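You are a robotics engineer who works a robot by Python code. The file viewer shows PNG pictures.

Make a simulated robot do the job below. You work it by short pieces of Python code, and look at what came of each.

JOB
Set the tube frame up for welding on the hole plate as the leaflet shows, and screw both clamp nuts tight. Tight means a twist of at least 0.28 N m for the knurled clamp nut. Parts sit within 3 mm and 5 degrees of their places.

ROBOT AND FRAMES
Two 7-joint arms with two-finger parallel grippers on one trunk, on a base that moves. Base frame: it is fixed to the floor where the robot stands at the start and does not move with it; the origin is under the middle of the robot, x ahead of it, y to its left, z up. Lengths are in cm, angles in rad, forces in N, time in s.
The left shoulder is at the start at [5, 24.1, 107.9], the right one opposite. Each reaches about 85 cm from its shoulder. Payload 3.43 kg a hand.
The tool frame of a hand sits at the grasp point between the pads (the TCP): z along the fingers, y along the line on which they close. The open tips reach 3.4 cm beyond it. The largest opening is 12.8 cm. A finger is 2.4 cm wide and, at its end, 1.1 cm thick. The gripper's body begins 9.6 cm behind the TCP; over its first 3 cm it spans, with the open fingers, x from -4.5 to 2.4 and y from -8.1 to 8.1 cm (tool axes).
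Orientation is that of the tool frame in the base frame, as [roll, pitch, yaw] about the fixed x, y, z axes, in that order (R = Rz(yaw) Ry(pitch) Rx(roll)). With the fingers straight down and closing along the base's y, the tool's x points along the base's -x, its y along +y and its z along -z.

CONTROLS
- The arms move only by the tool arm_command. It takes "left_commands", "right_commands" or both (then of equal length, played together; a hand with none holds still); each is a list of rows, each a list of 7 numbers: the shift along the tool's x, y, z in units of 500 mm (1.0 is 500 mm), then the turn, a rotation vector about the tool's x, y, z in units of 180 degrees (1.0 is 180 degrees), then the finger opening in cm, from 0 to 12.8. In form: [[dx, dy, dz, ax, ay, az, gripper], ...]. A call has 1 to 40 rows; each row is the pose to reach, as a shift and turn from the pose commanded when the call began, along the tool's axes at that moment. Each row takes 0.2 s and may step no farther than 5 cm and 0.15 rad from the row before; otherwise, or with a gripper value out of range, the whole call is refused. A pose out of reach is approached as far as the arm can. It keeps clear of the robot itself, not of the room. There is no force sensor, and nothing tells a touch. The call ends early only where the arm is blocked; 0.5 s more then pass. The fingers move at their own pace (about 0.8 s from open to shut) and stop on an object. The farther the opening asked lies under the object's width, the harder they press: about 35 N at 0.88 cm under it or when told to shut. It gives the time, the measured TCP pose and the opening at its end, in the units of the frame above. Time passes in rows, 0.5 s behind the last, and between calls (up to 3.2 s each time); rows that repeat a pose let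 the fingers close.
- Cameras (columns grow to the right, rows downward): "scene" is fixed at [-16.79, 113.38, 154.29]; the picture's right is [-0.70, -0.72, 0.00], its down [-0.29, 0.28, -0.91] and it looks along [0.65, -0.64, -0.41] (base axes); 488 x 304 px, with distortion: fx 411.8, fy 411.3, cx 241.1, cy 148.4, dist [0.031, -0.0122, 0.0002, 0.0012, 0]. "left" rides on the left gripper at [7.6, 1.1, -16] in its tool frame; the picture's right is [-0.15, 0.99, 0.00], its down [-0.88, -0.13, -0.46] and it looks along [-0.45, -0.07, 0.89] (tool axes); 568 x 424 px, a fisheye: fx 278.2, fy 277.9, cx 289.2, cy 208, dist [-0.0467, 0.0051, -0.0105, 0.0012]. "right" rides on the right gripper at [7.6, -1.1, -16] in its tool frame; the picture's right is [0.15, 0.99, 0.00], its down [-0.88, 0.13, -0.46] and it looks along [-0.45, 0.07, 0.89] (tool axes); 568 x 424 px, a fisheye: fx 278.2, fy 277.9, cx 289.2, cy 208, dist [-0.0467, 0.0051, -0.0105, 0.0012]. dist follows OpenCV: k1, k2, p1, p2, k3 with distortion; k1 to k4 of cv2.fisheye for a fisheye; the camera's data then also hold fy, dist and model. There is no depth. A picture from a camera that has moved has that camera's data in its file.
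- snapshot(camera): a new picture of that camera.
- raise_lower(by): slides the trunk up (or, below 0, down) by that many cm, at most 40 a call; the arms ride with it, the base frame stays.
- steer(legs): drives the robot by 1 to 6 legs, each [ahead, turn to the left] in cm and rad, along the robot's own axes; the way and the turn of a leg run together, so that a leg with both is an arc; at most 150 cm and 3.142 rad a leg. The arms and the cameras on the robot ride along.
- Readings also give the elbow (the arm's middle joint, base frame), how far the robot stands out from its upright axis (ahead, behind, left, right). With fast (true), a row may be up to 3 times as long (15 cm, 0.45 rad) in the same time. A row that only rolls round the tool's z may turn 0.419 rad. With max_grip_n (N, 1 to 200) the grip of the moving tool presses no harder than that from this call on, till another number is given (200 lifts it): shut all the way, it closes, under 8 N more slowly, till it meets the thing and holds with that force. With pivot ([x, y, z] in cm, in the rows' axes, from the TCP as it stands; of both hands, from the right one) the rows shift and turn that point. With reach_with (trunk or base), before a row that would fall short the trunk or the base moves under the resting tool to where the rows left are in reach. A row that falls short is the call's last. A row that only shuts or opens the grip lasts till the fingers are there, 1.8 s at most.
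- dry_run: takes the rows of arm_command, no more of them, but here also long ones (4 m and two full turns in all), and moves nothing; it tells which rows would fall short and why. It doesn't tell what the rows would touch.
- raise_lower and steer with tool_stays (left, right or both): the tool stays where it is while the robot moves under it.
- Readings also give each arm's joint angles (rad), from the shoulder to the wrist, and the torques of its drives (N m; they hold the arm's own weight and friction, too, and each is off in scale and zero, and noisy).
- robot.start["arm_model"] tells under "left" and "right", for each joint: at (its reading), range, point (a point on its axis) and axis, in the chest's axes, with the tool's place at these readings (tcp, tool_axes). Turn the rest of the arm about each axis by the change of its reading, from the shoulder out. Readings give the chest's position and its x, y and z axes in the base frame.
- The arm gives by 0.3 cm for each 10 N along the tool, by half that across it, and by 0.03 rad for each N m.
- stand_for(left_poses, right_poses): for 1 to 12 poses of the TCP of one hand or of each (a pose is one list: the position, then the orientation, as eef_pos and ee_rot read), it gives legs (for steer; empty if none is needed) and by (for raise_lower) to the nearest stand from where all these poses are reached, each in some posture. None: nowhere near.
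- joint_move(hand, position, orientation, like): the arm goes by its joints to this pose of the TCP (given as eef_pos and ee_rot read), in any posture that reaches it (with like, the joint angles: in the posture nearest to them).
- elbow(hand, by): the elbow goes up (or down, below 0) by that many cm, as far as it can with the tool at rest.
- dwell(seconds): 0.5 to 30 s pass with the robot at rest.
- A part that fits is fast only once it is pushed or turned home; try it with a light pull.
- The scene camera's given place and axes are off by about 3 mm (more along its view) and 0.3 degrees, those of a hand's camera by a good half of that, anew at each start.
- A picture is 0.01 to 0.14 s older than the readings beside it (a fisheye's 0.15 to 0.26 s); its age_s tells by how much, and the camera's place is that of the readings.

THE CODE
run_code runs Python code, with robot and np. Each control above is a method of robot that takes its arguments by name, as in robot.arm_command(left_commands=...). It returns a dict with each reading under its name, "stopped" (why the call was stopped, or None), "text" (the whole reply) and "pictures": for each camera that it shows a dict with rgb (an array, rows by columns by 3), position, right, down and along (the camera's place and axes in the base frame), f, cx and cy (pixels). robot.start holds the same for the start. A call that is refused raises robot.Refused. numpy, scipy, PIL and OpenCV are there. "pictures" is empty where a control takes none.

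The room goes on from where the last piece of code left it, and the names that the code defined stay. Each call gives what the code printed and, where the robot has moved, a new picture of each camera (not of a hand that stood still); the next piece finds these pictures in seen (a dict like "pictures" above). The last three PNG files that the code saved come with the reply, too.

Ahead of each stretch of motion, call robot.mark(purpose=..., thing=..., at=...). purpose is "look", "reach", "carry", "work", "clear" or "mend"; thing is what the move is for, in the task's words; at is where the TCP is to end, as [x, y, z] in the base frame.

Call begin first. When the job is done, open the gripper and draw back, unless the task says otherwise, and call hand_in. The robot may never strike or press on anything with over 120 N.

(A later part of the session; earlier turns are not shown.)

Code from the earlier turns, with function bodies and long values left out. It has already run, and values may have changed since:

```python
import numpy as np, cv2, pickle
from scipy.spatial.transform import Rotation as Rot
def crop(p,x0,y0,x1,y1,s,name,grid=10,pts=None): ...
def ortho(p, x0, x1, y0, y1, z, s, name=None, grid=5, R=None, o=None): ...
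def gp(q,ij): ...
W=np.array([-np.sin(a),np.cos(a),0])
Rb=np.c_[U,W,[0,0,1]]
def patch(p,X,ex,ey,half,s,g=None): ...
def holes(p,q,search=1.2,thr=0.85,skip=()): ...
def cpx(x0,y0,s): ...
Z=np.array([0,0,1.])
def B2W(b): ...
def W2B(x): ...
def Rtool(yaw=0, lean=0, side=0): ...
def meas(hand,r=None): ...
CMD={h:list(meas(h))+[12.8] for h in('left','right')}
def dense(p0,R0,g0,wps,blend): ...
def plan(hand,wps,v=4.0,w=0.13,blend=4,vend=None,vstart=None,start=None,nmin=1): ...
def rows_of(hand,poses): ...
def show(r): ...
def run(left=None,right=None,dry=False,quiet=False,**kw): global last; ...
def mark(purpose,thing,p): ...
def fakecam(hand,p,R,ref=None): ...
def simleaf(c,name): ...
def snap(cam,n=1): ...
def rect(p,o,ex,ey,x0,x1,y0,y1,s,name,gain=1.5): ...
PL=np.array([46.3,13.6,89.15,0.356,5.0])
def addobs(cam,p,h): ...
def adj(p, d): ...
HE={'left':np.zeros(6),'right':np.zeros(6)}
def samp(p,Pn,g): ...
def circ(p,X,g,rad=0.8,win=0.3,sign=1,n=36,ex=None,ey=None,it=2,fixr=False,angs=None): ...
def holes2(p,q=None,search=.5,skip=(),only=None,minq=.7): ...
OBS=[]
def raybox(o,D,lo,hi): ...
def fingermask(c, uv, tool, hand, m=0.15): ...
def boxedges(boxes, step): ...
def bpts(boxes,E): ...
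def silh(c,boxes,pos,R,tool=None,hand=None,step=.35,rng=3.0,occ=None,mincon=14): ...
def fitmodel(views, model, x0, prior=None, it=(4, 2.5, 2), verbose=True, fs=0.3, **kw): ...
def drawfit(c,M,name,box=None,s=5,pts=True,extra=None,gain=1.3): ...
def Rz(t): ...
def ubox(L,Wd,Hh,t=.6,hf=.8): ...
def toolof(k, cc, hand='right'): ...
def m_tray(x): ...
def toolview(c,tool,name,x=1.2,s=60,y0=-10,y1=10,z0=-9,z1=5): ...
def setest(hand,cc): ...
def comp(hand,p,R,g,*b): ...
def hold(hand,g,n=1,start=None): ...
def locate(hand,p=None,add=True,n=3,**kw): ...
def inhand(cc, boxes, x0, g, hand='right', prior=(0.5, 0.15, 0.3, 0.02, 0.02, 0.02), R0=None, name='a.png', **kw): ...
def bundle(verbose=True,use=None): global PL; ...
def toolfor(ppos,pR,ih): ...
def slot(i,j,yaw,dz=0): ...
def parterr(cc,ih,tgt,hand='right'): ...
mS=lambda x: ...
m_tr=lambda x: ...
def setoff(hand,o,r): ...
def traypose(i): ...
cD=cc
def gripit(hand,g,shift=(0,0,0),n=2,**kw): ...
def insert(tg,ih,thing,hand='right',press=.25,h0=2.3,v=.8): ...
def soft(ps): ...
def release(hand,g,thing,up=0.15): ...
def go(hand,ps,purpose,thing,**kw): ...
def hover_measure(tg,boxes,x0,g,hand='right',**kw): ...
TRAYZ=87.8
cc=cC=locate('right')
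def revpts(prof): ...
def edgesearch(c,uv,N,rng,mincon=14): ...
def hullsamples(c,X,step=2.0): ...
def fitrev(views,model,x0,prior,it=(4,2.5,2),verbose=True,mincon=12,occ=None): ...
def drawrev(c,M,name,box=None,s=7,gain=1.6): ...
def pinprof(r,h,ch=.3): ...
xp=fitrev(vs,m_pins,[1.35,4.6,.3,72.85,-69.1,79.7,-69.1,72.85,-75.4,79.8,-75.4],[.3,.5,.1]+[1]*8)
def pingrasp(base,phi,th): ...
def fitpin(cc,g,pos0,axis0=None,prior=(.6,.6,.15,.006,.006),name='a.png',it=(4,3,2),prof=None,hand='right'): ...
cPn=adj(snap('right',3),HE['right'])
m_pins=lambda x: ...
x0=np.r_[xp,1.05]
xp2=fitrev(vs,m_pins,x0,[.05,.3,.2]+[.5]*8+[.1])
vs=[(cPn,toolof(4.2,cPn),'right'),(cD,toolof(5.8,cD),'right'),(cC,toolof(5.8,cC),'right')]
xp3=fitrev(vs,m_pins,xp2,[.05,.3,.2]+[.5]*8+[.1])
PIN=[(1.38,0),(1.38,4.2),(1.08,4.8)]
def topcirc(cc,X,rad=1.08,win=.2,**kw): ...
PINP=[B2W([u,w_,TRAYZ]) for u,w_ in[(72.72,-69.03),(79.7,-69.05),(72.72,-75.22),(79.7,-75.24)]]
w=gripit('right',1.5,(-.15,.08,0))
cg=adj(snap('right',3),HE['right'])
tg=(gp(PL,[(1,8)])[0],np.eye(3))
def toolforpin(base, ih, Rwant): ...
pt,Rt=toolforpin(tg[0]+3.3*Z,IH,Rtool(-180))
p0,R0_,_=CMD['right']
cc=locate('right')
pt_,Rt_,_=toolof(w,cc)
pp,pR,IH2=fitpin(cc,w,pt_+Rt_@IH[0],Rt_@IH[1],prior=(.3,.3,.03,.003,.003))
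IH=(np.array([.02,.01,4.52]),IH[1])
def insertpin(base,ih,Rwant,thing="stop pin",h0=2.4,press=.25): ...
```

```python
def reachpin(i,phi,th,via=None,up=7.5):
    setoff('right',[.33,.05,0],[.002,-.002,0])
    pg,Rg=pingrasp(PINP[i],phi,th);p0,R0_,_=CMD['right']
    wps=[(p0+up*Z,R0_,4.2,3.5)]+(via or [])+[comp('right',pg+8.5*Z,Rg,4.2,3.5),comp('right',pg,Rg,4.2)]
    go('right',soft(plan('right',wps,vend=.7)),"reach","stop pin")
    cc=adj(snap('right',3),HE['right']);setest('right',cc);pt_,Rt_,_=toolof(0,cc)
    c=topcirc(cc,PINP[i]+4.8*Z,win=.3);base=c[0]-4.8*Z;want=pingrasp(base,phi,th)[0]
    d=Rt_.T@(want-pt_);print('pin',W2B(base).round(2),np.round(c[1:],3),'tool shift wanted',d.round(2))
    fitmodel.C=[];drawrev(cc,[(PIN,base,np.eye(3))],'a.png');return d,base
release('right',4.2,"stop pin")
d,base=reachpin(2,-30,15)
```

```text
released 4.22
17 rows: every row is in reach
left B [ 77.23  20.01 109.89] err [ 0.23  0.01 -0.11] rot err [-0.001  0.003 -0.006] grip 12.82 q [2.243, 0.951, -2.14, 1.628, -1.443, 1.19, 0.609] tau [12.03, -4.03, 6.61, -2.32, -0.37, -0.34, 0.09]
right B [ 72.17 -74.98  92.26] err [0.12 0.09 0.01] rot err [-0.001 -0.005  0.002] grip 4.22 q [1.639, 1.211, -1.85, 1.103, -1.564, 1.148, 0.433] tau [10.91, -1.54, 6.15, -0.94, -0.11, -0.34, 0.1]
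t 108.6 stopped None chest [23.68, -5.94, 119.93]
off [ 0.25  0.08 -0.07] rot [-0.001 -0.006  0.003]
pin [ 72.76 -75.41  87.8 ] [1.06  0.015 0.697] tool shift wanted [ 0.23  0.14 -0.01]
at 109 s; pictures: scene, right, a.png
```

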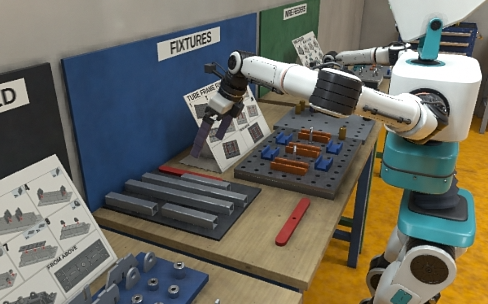

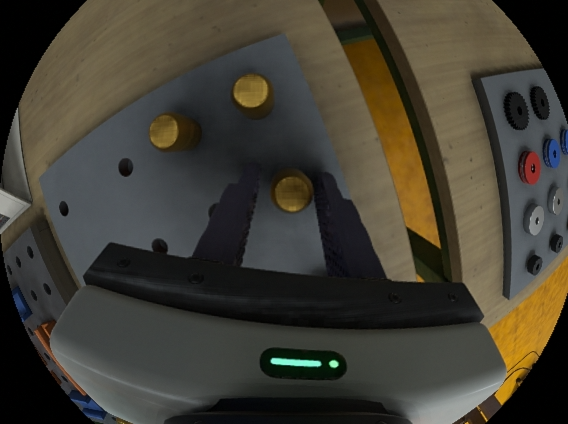

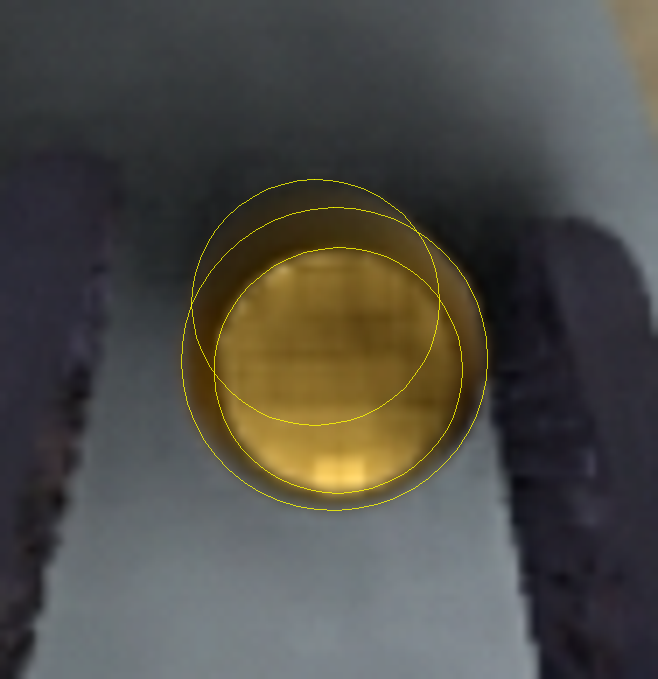

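```python
def carrypin(d,base,ij,phi,th,h=13):
    mark("reach","stop pin",CMD['right'][0])
    w=gripit('right',1.5,(d[0],d[1],0));assert 2.4<w<2.9
    cg=adj(snap('right',3),HE['right']);pt_,Rt_,_=toolof(w,cg)
    c=topcirc(cg,base+4.8*Z,win=.25);b=c[0]-4.8*Z;ih=(Rt_.T@(b-pt_),Rt_.T);print('in tool',ih[0].round(2),np.round(c[1:],3))
    tgt=gp(PL,[ij])[0];Rw=Rtool(phi-180,-th)
    pt,Rt=toolforpin(tgt+3.3*Z,ih,Rw);setoff('right',[.33,.05,.05],[.002,-.002,.001]);p0,R0_,_=CMD['right']
    go('right',soft(plan('right',[(p0+4*Z,R0_,1.5,0),(p0+h*Z,R0_,1.5,5),comp('right',pt+(h-4.6)*Z,Rt,1.5,5),comp('right',pt,Rt,1.5)],vend=.7,vstart=.6)),"carry","stop pin")
    cc=locate('right');pt_,Rt_,_=toolof(w,cc);b=pt_+Rt_@ih[0];ax=Rt_@ih[1][:,2]
    c=topcirc(cc,b+4.8*ax,win=.2);print('top moved',W2B(c[0]-b-4.8*ax).round(2),np.round(c[1:],3),'pin err',W2B(b-tgt).round(2),'axis',W2B(ax).round(3))
    fitmodel.C=[];drawrev(cc,[(PIN,b,Rt_@ih[1])],'a.png')
    return tgt,ih,Rw
tgt,IH,Rw=carrypin(d,base,(1,0),-10,15)
```

```text
grip 2.7
in tool [-0.76  0.14  4.44] [1.183 0.017 0.615]
29 rows: every row is in reach
left B [ 77.23  20.02 109.89] err [ 0.23  0.02 -0.11] rot err [-0.001  0.003 -0.006] grip 12.82 q [2.246, 0.949, -2.138, 1.625, -1.44, 1.196, 0.607] tau [12.14, -4.04, 6.62, -2.29, -0.35, -0.33, 0.07]
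right B [52.66 -3.4  97.  ] err [0.3  0.03 0.11] rot err [ 0.     0.001 -0.001] grip 2.7 q [1.84, -0.183, -1.749, 1.773, -1.58, 1.438, 2.126] tau [11.6, 2.82, 6.85, -1.05, -0.43, 0.24, 0.1]
t 115.4 stopped None chest [23.67, -6.0, 119.71]
holes 22 rms 0.05 d [-0.06  0.09  0.07] [-0.5 -1.9  0.1]
off [0.37 0.01 0.14] rot [ 0.001 -0.    -0.003]
Traceback (most recent call last):
  File "code51", line 14, in <module>
    tgt,IH,Rw=carrypin(d,base,(1,0),-10,15)
              ~~~~~~~~^^^^^^^^^^^^^^^^^^^^^
  File "code51", line 11, in carrypin
    c=topcirc(cc,b+4.8*ax,win=.2);print('top moved',W2B(c[0]-b-4.8*ax).round(2),np.round(c[1:],3),'pin err',W2B(b-tgt).round(2),'axis',W2B(ax).round(3))
                                                        ~^^^
TypeError: 'NoneType' object is not subscriptable
at 115 s; pictures: scene, right
```

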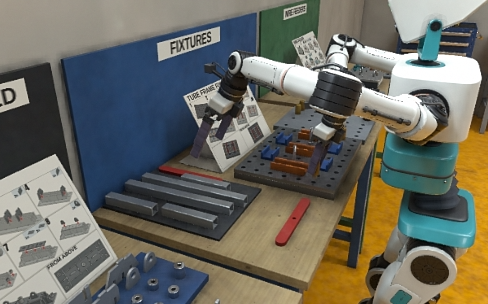

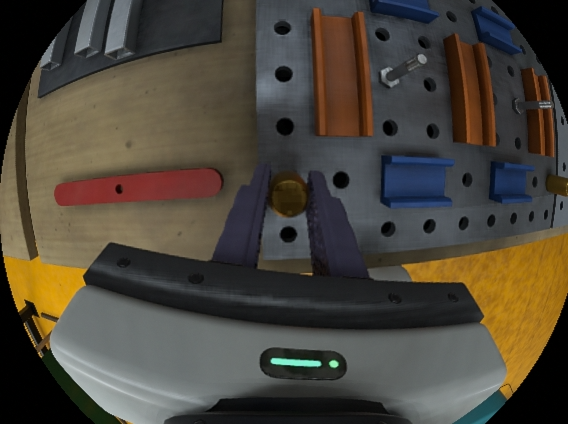

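```python
cc=locate('right',add=False,n=6);pt_,Rt_,_=toolof(2.7,cc)
Rw=Rtool(-190,-15);tgt=gp(PL,[(1,0)])[0]
ih0=(np.array([-.776,0,4.43]),Rw.T)
silh.w=(.6,1.5,1.5)
pp,pR,IH=fitpin(cc,2.7,pt_+Rt_@ih0[0],Rt_@ih0[1],prior=(.3,.3,.02,.002,.002),it=(3,2,2));print(W2B(pp-tgt))
silh.w=(1,1,1)
crop(cc,250,155,330,235,12,'b.png',5)
```

```text
holes 22 rms 0.05 d [-0.06  0.09  0.07] [-0.5 -1.9  0. ]
off [0.37 0.01 0.14] rot [ 0.001 -0.    -0.003]
n 39 med 0.122 in 0.95
found at [52.99 -3.48 92.55] shift [-0.15  0.02 -0.  ] tilt [-0.009  0.016] in tool [-0.92  0.01  4.39]
[-0.106  0.118  3.394]
at 115 s; pictures: a.png, b.png
```

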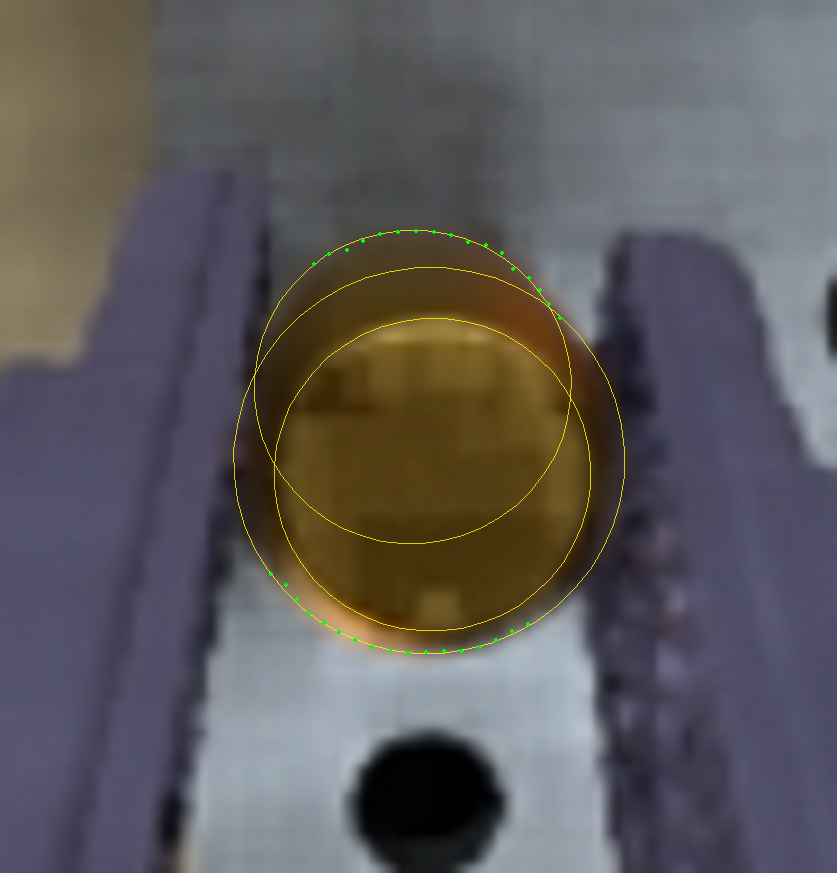

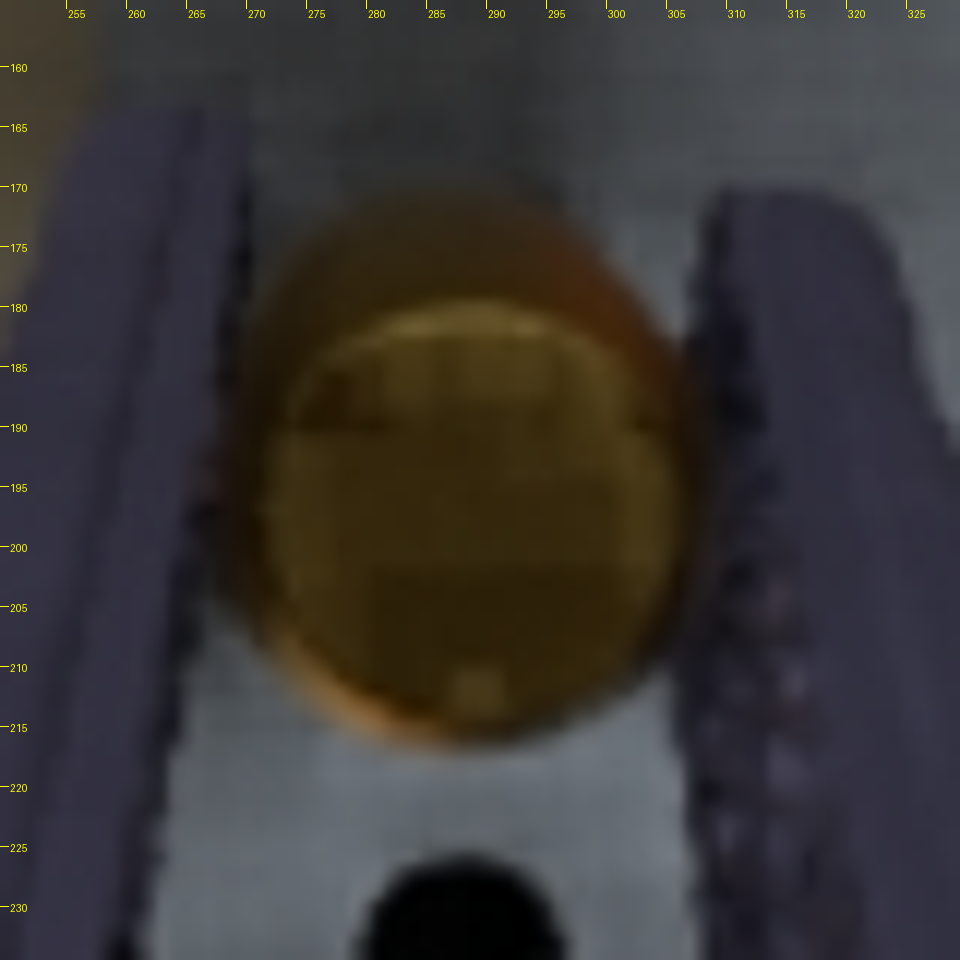

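```python
IH=(np.array([-.89,0.01,4.4]),Rw.T@Rot.from_rotvec(.008*W).as_matrix())
def insertpin(base,ih,Rwant,thing="stop pin",h0=2.4,press=.25):
    pt,Rt=toolforpin(base,ih,Rwant);g=CMD['right'][2]
    ps=soft(plan('right',[comp('right',pt+h0*Z,Rt,g,.3),comp('right',pt-press*Z,Rt,g)],v=.8,vend=.5))
    mark("carry",thing,pt);run(right=ps)
    cc=locate('right');pt_,Rt_,_=toolof(0,cc);e=W2B(pt_+Rt_@ih[0]-base);print('pin err',e.round(2))
    fitmodel.C=[];drawrev(cc,[(PIN,base,np.eye(3))],'a.png');return e
e=insertpin(tgt,IH,Rw)
```

```text
left B [ 77.22  20.   109.89] err [ 0.22 -0.   -0.11] rot err [-0.     0.003 -0.005] grip 12.82 q [2.244, 0.951, -2.14, 1.628, -1.442, 1.192, 0.609] tau [11.66, -3.71, 6.65, -2.19, -0.37, -0.3, 0.03]
right B [52.61 -3.49 93.74] err [0.2  0.07 0.5 ] rot err [ 0.003 -0.007  0.004] grip 2.7 q [1.798, -0.201, -1.829, 1.78, -1.651, 1.375, 2.159] tau [7.69, -0.11, 4.25, 0.92, 0.92, -0.57, 0.08]
t 116.9 stopped None chest [23.53, -5.89, 119.78]
holes 20 rms 0.06 d [-0.05  0.06  0.05] [-0.4  1.1 -0.8]
off [0.31 0.01 0.55] rot [ 0.002 -0.009  0.002]
pin err [-0.02  0.    0.16]
at 117 s; pictures: scene, right, a.png
```

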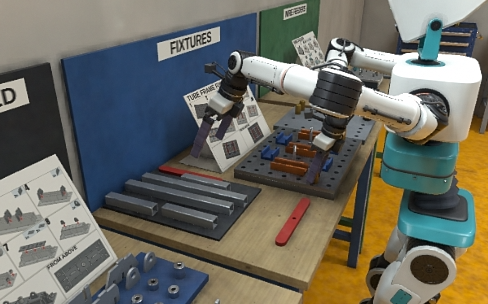

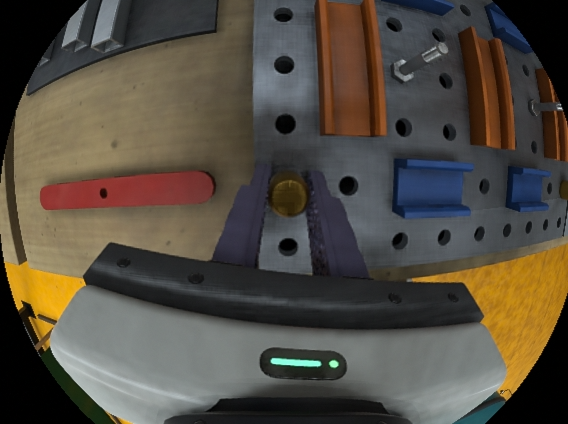

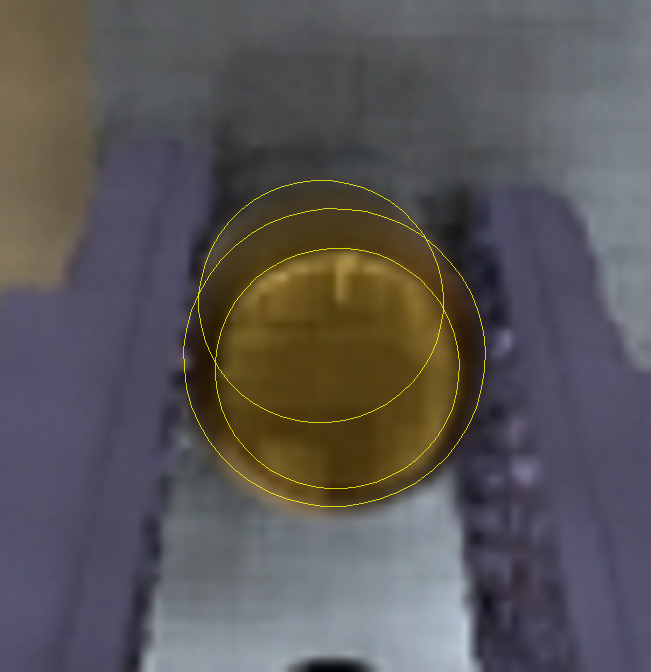

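```python
TRAYZ=87.72
PINP=[np.r_[p[:2],TRAYZ] for p in PINP]
def reachpin(i,phi,th,via=None,up=9.5):
    setoff('right',[.25,.1,0],[0,-.004,0.001])
    pg,Rg=pingrasp(PINP[i],phi,th);p0,R0_,_=CMD['right']
    wps=[(p0+up*Z,R0_,4.2,4)]+(via or [])+[comp('right',pg+10*Z,Rg,4.2,5),comp('right',pg,Rg,4.2)]
    go('right',soft(plan('right',wps,vend=.7)),"reach","stop pin")
    cc=adj(snap('right',4),HE['right']);setest('right',cc);pt_,Rt_,_=toolof(0,cc)
    silh.w=(.6,1.5,1.5);base,_,_=fitpin(cc,4.2,PINP[i],prior=(.5,.5,.002,.0002,.0002));silh.w=(1,1,1)
    d=Rt_.T@(pingrasp(base,phi,th)[0]-pt_);print('tool shift wanted',d.round(2));return d,base
release('right',4.2,"stop pin")
d,base=reachpin(1,-28,22)
```

```text
released 4.17
27 rows: every row is in reach
left B [ 77.23  20.01 109.9 ] err [ 0.23  0.01 -0.1 ] rot err [-0.001  0.003 -0.006] grip 12.82 q [2.246, 0.949, -2.138, 1.625, -1.438, 1.196, 0.607] tau [12.4, -4.56, 6.52, -2.29, -0.35, -0.33, 0.08]
right B [ 79.16 -68.77  92.24] err [0.2  0.11 0.13] rot err [ 0.002 -0.002  0.001] grip 4.17 q [1.674, 1.049, -1.944, 1.119, -1.62, 1.016, 0.616] tau [13.04, -0.58, 6.03, -0.72, -0.29, -0.41, 0.1]
t 123.3 stopped None chest [23.61, -5.93, 119.71]
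off [0.36 0.07 0.17] rot [ 0.003 -0.005 -0.   ]
n 34 med 0.348 in 0.56
found at [ 79.5  -69.18  87.72] shift [-0.2  -0.13 -0.  ] tilt [-0.  0.] in tool [-1.39  0.24  4.35]
tool shift wanted [-0.27  0.23  0.07]
at 123 s; pictures: scene, right, a.png
```

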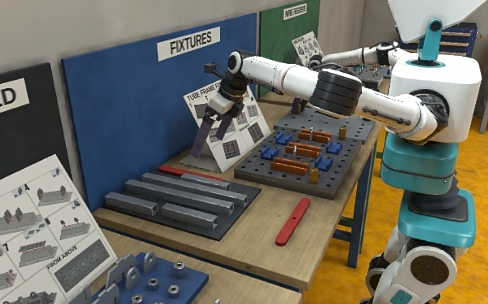

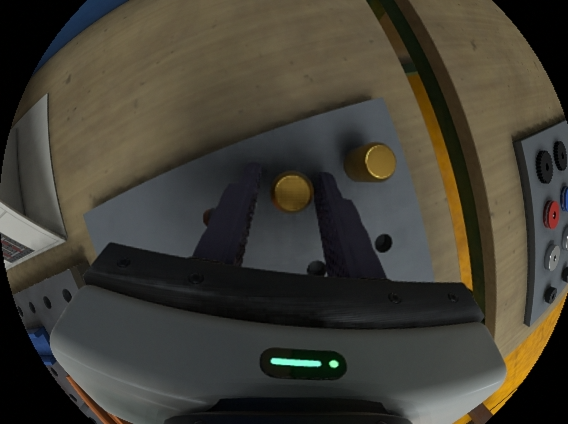

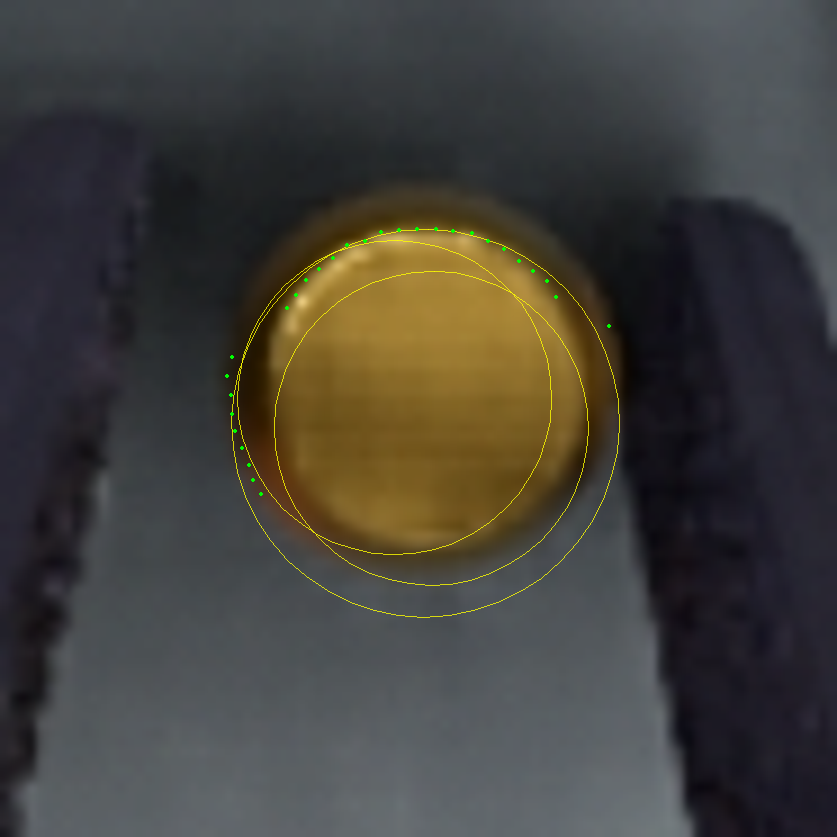

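```python
def chroma(cc,f):
    im=cc['rgb'].astype(np.float32);c=dict(cc);s=f(im[...,0],im[...,1],im[...,2]);c['rgb']=np.repeat(np.clip(s,0,255)[...,None],3,2);return c
yel=lambda R,G,B:np.clip((R-B)/(R+G+B+20),-.05,.25)*600+40
def fitpin2(cc,g,pos0,axis0=None,prior=(.5,.5,.002,.0002,.0002)):
    cy=chroma(cc,yel);out=fitpin(cy,g,pos0,axis0,prior=prior,name=None,it=(6,3,2))
    fitmodel.C=[(cc,k,z) for _,k,z in fitmodel.C];drawrev(cc,[(PIN,out[0],out[1])],'a.png',s=9);return out
cc=adj(snap('right',4),HE['right']);pt_,Rt_,_=toolof(0,cc)
base,_,_=fitpin2(cc,4.2,PINP[1]);d=Rt_.T@(pingrasp(base,-28,22)[0]-pt_);print(d)
print(W2B(topcirc(cc,base+4.8*Z,win=.15)[0]))
```

```text
n 63 med 0.531 in 0.54
found at [ 79.8  -69.24  87.72] shift [ 0.1  -0.19 -0.  ] tilt [ 0. -0.] in tool [-1.13  0.16  4.46]
[-0.005  0.147  0.177]
[ 79.782 -69.237  92.52 ]
at 123 s; pictures: a.png
```

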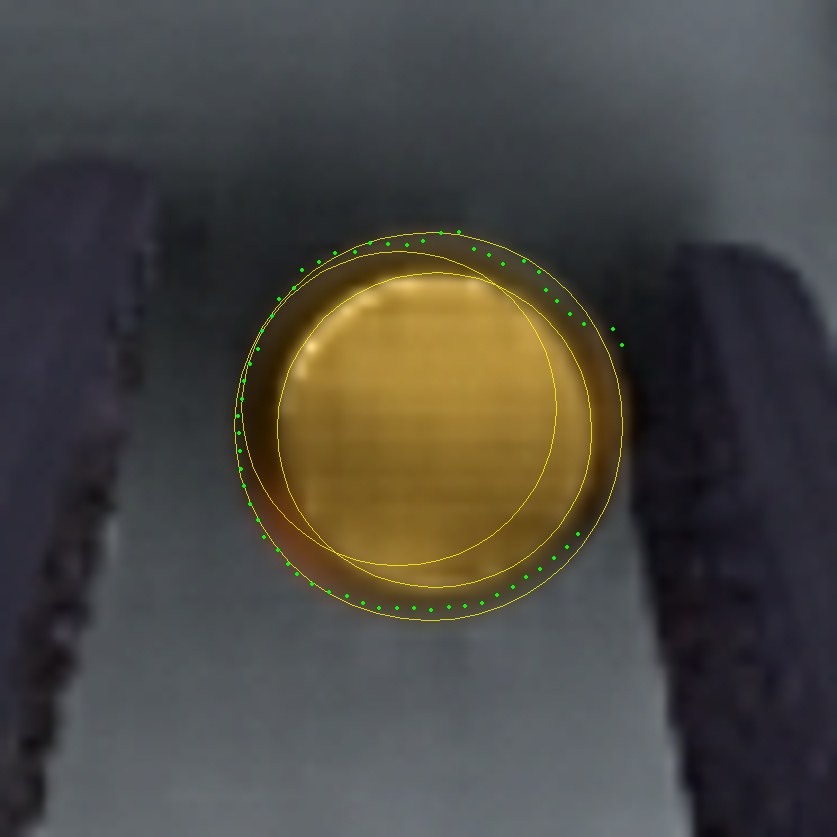

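```python
def carrypin(d,base,ij,phi,th,h=13):
    mark("reach","stop pin",CMD['right'][0])
    w=gripit('right',1.5,(d[0],d[1],0));assert 2.4<w<2.9
    cg=adj(snap('right',4),HE['right']);pt_,Rt_,_=toolof(w,cg)
    b0=pt_+Rt_@np.array([-3*np.sin(np.radians(th)),0,4.4]);b0[2]=TRAYZ
    b,_,ih=fitpin2(cg,w,b0);ih[0][1]*=.3
    tgt=gp(PL,[ij])[0];Rw=Rtool(phi-180,-th)
    pt,Rt=toolforpin(tgt+3.3*Z,ih,Rw);setoff('right',[.33,.05,.1],[.002,-.002,0]);p0,R0_,_=CMD['right']
    go('right',soft(plan('right',[(p0+4*Z,R0_,1.5,0),(p0+h*Z,R0_,1.5,5),comp('right',pt+(h-4.6)*Z,Rt,1.5,5),comp('right',pt,Rt,1.5)],vend=.7,vstart=.6)),"carry","stop pin")
    return tgt,ih,Rw
tgt,IH,Rw=carrypin(d,base,(5,8),-15,22,h=9.5)
cc=locate('right',n=5);pt_,Rt_,_=toolof(2.7,cc);b=pt_+Rt_@IH[0];print('pin err',W2B(b-tgt),IH[0])
b2,_,ih2=fitpin2(cc,2.7,b,Rt_@IH[1]);c=topcirc(cc,b2+4.8*Z,win=.15);print(c and (W2B(c[0]-b),c[1:]))
```

```text
grip 2.73
n 40 med 0.158 in 0.78
found at [ 79.84 -69.22  87.72] shift [ 0.01 -0.06 -0.  ] tilt [ 0. -0.] in tool [-1.15  0.04  4.56]
15 rows: every row is in reach
left B [ 77.25  20.   109.89] err [ 0.25 -0.   -0.11] rot err [-0.001  0.003 -0.006] grip 12.82 q [2.243, 0.951, -2.14, 1.628, -1.443, 1.192, 0.609] tau [12.01, -3.84, 6.75, -2.14, -0.35, -0.33, 0.07]
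right B [ 72.23 -43.59  97.02] err [ 0.15 -0.07  0.01] rot err [-0.001 -0.003 -0.003] grip 2.69 q [1.824, 0.983, -1.92, 1.897, -1.85, 1.253, 1.237] tau [13.23, -1.08, 7.75, -0.43, -0.54, -0.26, 0.04]
t 126.8 stopped None chest [23.75, -5.86, 119.97]
holes 12 rms 0.07 d [ 0.01 -0.06 -0.12] [ 0.2 -2.3  0.9]
off [0.27 0.07 0.17] rot [ 0.002 -0.003 -0.004]
pin err [-0.051  0.013  3.375] [-1.15   0.013  4.56 ]
n 40 med 0.307 in 0.68
found at [ 72.9  -43.66  92.53] shift [-0.07 -0.04 -0.  ] tilt [ 0. -0.] in tool [-1.21  0.07  4.54]
(array([-0.041,  0.001,  4.8  ]), (np.float64(1.0884166963498192), np.float64(0.011213402796158678), np.float64(0.8055555555555556)))
at 127 s; pictures: scene, right, a.png
```

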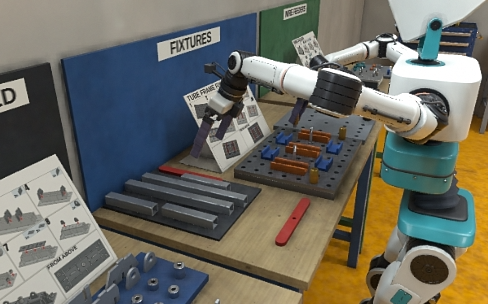

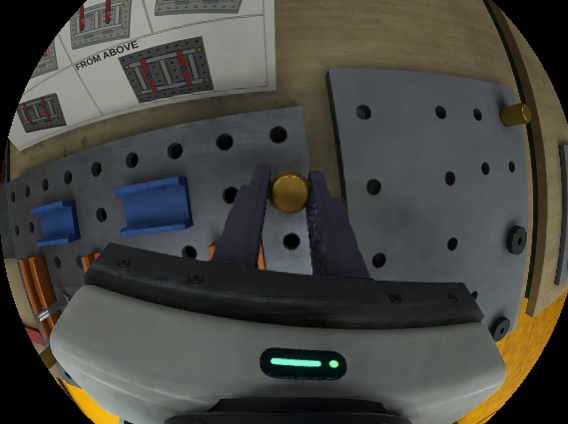

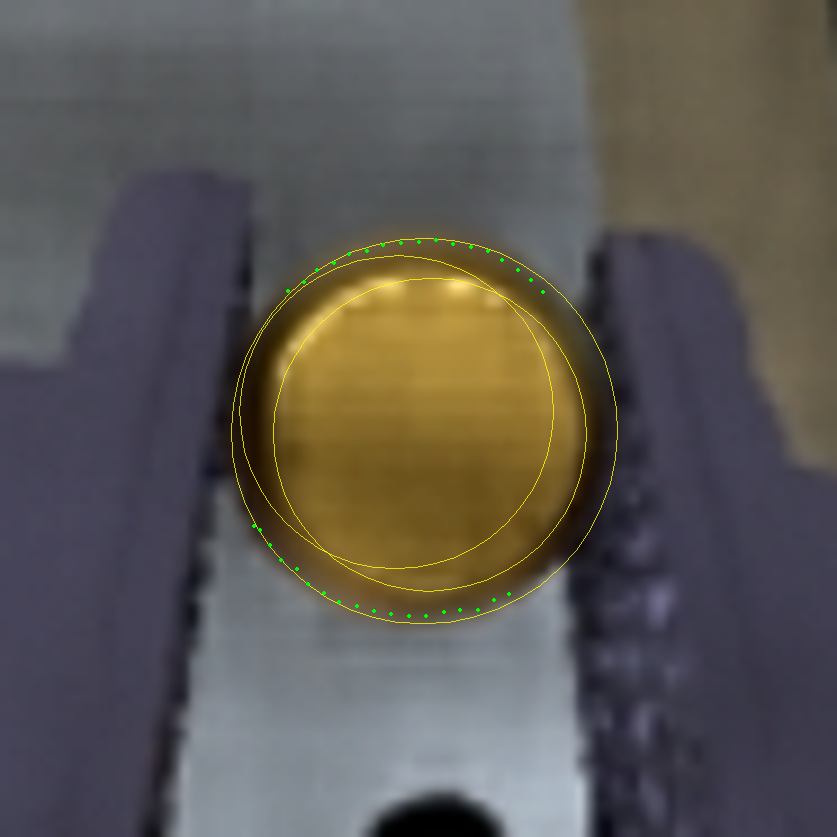

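```python
IH=(np.array([-1.18,.01,4.55]),IH[1])
e=insertpin(tgt,IH,Rw)
assert e[2]<.3
def reachpin(i,phi,th,via=None,up=9.5):
    setoff('right',[.25,.2,.1],[0.002,-.004,0])
    pg,Rg=pingrasp(PINP[i],phi,th);p0,R0_,_=CMD['right']
    wps=[(p0+up*Z,R0_,4.2,4)]+(via or [])+[comp('right',pg+8*Z,Rg,4.2,4),comp('right',pg,Rg,4.2)]
    go('right',soft(plan('right',wps,vend=.7)),"reach","stop pin")
    cc=adj(snap('right',4),HE['right']);setest('right',cc);pt_,Rt_,_=toolof(0,cc)
    base,_,_=fitpin2(cc,4.2,PINP[i])
    d=Rt_.T@(pingrasp(base,phi,th)[0]-pt_);print('tool shift wanted',d.round(2));return d,base
release('right',4.2,"stop pin")
d,base=reachpin(3,-33,26,up=7.5)
```

```text
left B [ 77.22  20.02 109.9 ] err [ 0.22  0.02 -0.1 ] rot err [-0.001  0.003 -0.006] grip 12.82 q [2.243, 0.951, -2.142, 1.628, -1.443, 1.19, 0.609] tau [11.89, -4.1, 6.55, -2.19, -0.35, -0.39, 0.07]
right B [ 72.31 -43.51  93.7 ] err [0.14 0.03 0.31] rot err [ 0.001 -0.006  0.001] grip 2.69 q [1.751, 0.976, -1.941, 1.887, -1.922, 1.19, 1.262] tau [11.08, -0.84, 6.1, 0.49, 0.07, 0.06, 0.05]
t 128.3 stopped None chest [23.72, -5.85, 119.98]
holes 11 rms 0.04 d [-0.02  0.02  0.06] [-0.2  0.5  2.5]
off [0.22 0.13 0.23] rot [ 0.001 -0.009 -0.   ]
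pin err [-0.03  0.06 -0.19]
released 4.18
16 rows: every row is in reach
left B [ 77.23  20.02 109.9 ] err [ 0.23  0.02 -0.1 ] rot err [-0.001  0.003 -0.006] grip 12.82 q [2.241, 0.951, -2.142, 1.63, -1.445, 1.189, 0.611] tau [12.11, -4.54, 6.56, -2.06, -0.35, -0.34, 0.06]
right B [ 79.11 -75.04  92.07] err [0.21 0.04 0.1 ] rot err [-0.003 -0.001  0.002] grip 4.18 q [1.604, 1.068, -1.894, 0.984, -1.642, 0.942, 0.572] tau [12.63, -0.06, 5.4, -0.71, -0.25, -0.45, 0.05]
t 132.4 stopped None chest [23.67, -5.91, 119.99]
off [0.39 0.12 0.14] rot [-0.004 -0.002  0.001]
n 61 med 0.378 in 0.54
found at [ 79.72 -75.3   87.72] shift [ 0.02 -0.06 -0.  ] tilt [-0. -0.] in tool [-1.45  0.02  4.18]
tool shift wanted [-0.13  0.05 -0.02]
at 132 s; pictures: scene, right, a.png
```

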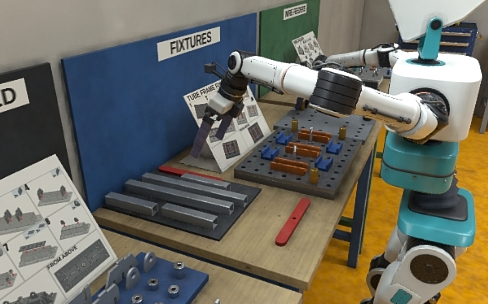

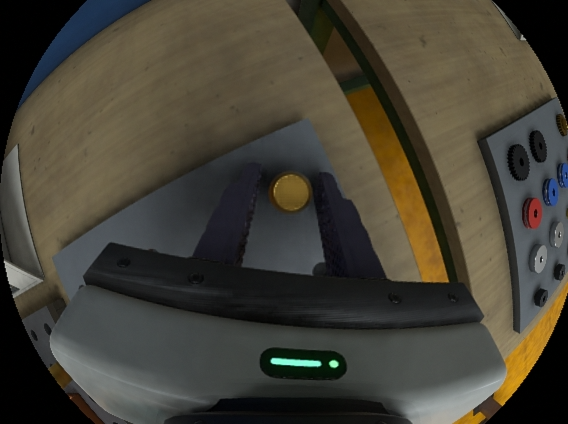

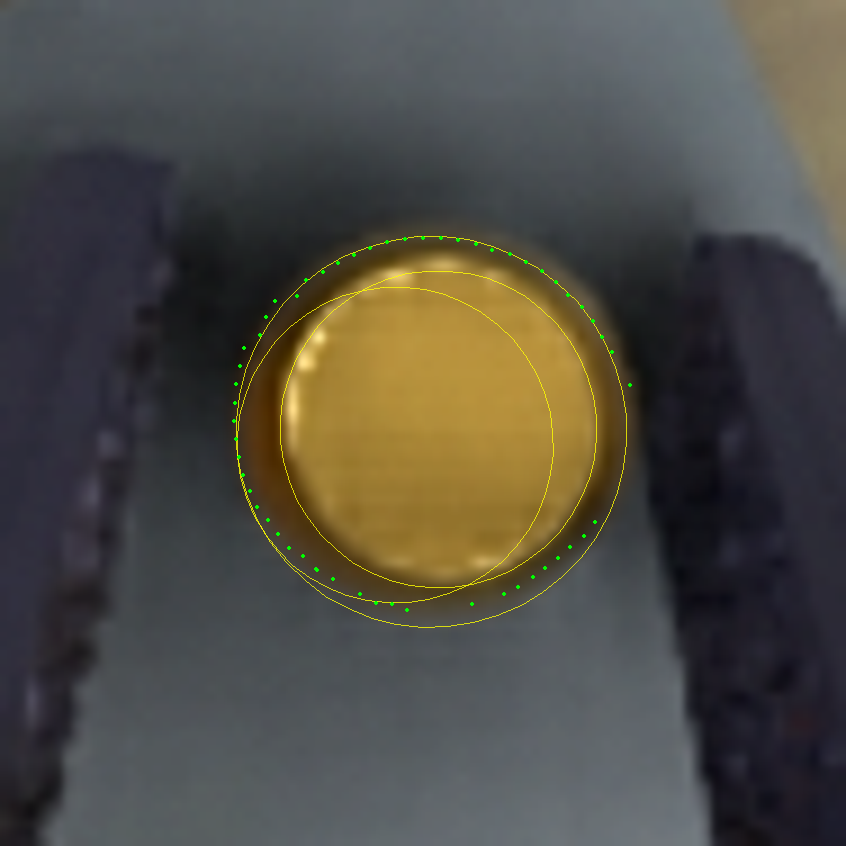

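```python
def fitpin2(cc,g,pos0,axis0=None,prior=(.5,.5,.002,.0002,.0002)):
    cy=chroma(cc,yel);out=fitpin(cy,g,pos0,axis0,prior=prior,name=None,it=(6,3,2),prof=[(1.33,0),(1.33,4.2),(1.05,4.8)])
    fitmodel.C=[(cc,k,z) for _,k,z in fitmodel.C];drawrev(cc,[(PIN,out[0],out[1])],'a.png',s=9);return out
tgt,IH,Rw=carrypin(np.array([-.03,.07,0]),base,(5,0),20,26,h=11)
cc=locate('right',n=5);pt_,Rt_,_=toolof(2.7,cc);b=pt_+Rt_@IH[0];print('pin err',W2B(b-tgt),IH[0])
b2,_,ih2=fitpin2(cc,2.7,b,Rt_@IH[1]);c=topcirc(cc,b2+4.8*Z,win=.15);print(c and (W2B(c[0]-b),c[1:]))
```

```text
grip 2.69
n 38 med 0.355 in 0.79
found at [ 79.84 -75.41  87.72] shift [ 0.04  0.07 -0.  ] tilt [0. 0.] in tool [-1.25 -0.09  4.26]
27 rows: every row is in reach
left B [ 77.24  20.01 109.89] err [ 0.24  0.01 -0.11] rot err [-0.001  0.003 -0.006] grip 12.82 q [2.244, 0.951, -2.14, 1.627, -1.442, 1.192, 0.609] tau [12.12, -4.1, 6.6, -2.17, -0.34, -0.32, 0.07]
right B [72.05 -3.87 96.74] err [-0.02  0.09  0.01] rot err [-0.001 -0.003  0.005] grip 2.69 q [1.726, 0.002, -1.817, 1.456, -1.824, 1.155, 1.201] tau [16.46, 0.65, 7.76, -1.06, -0.64, -0.18, 0.09]
t 139.4 stopped None chest [23.63, -5.91, 119.83]
holes 10 rms 0.05 d [-0.01  0.1   0.13] [-0.6 -0.4  0.2]
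off [ 0.1  -0.   -0.04] rot [ 0.001 -0.007  0.003]
pin err [-0.209 -0.055  3.16 ] [-1.251 -0.026  4.261]
n 38 med 0.121 in 0.95
found at [72.9  -3.7  92.31] shift [ 0.01 -0.01  0.  ] tilt [-0. -0.] in tool [-1.24 -0.01  4.26]
(array([-0.007, -0.02 ,  4.8  ]), (np.float64(1.102595684519766), np.float64(0.008108041575118463), np.float64(1.0)))
at 139 s; pictures: scene, right, a.png
```

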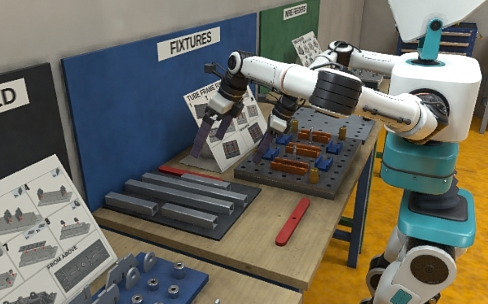

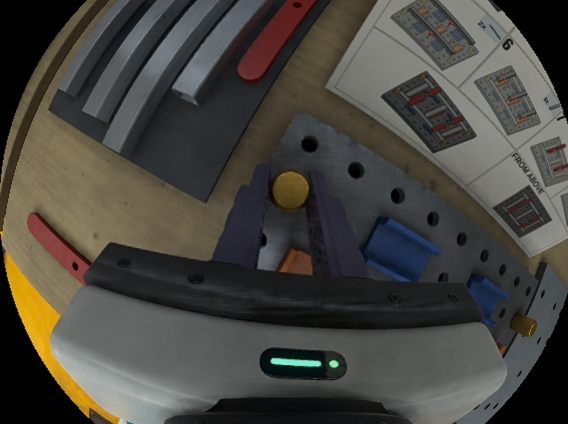

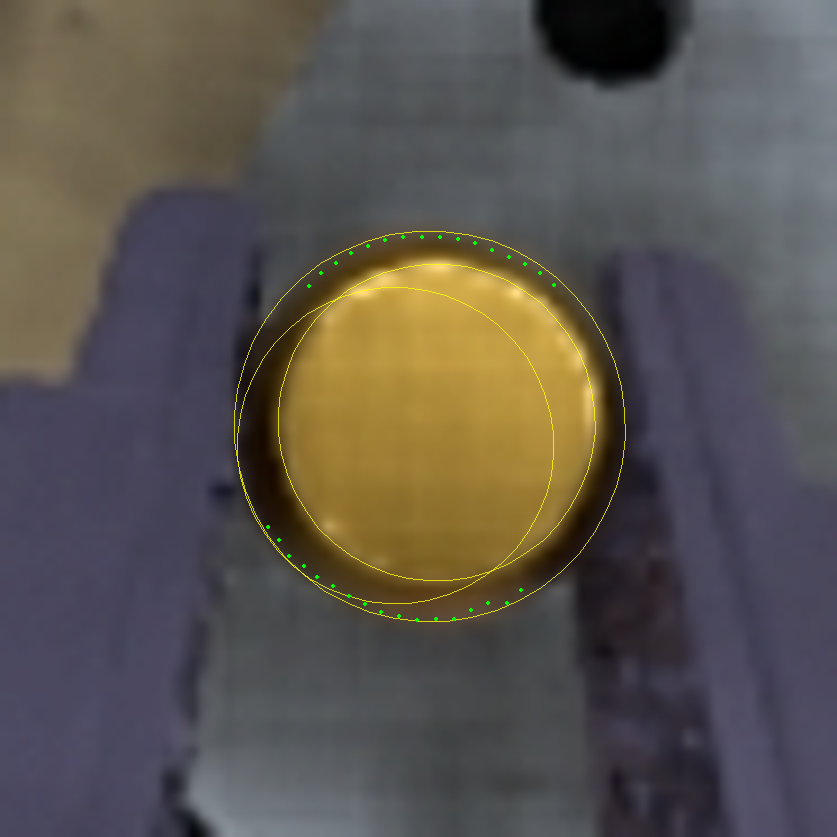

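```python
cRt=cc;iRt=len(OBS)-1
e=insertpin(tgt,(np.array([-1.25,-.01,4.26]),IH[1]),Rw)
cL2=locate('left',n=8);iL2=len(OBS)-1
CC=bundle();cL2=CC[iL2];cL1=CC[1];cRt=CC[iRt]
c=dict(cL2);c['rgb']=np.clip(cL2['rgb']*1.6,0,255).astype(np.uint8)
ortho(c,62,112,0,36,88.4,26,'b.png',R=Rb,o=np.zeros(3),grid=1)
c=dict(cRt);c['rgb']=np.clip(cRt['rgb']*1.4,0,255).astype(np.uint8)
crop(c,40,0,340,210,4,'c.png',20)
```

```text
left B [ 77.24  19.98 109.91] err [ 0.24 -0.02 -0.09] rot err [-0.     0.003 -0.005] grip 12.82 q [2.244, 0.951, -2.14, 1.627, -1.442, 1.192, 0.609] tau [12.1, -4.41, 6.55, -2.22, -0.36, -0.34, 0.12]
right B [72.44 -3.92 93.48] err [ 0.15 -0.03  0.16] rot err [-0.002 -0.004  0.001] grip 2.69 q [1.667, -0.017, -1.854, 1.415, -1.866, 1.117, 1.21] tau [14.84, -0.56, 7.37, -0.7, -0.54, -0.71, 0.15]
t 140.9 stopped None chest [23.63, -5.94, 119.84]
holes 9 rms 0.05 d [-0.09  0.21  0.19] [-0.  -1.9 -1.1]
off [0.12 0.05 0.08] rot [ 0.    -0.004  0.001]
pin err [ 0.01  0.04 -0.12]
holes 7 rms 0.08 d [0.02 0.15 0.22] [-1.4 -2.   0.1]
off [ 0.04 -0.02 -0.16] rot [-0.001  0.003 -0.004]
plate [46.279 13.584 89.155  0.358  5.   ] [0.017 0.019 0.053 0.001]
HE L [-0.232  0.038  0.04 ] [-2.384 -0.099  1.443] R [ 0.013 -0.131  0.208] [-0.09   3.681 -4.359] rms 1.2117356842013582
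28 right 11 [0.002 0.003 0.03 ] [-0.174  0.212  0.666]
29 right 10 [-0.018  0.064  0.074] [-1.148 -0.741  0.768]
30 right 9 [-0.152  0.156  0.115] [-1.276 -1.601  0.307]
31 left 7 [-0.075  0.101  0.119] [-1.575 -1.784  1.09 ]
at 141 s; pictures: scene, right, a.png, b.png, c.png
```

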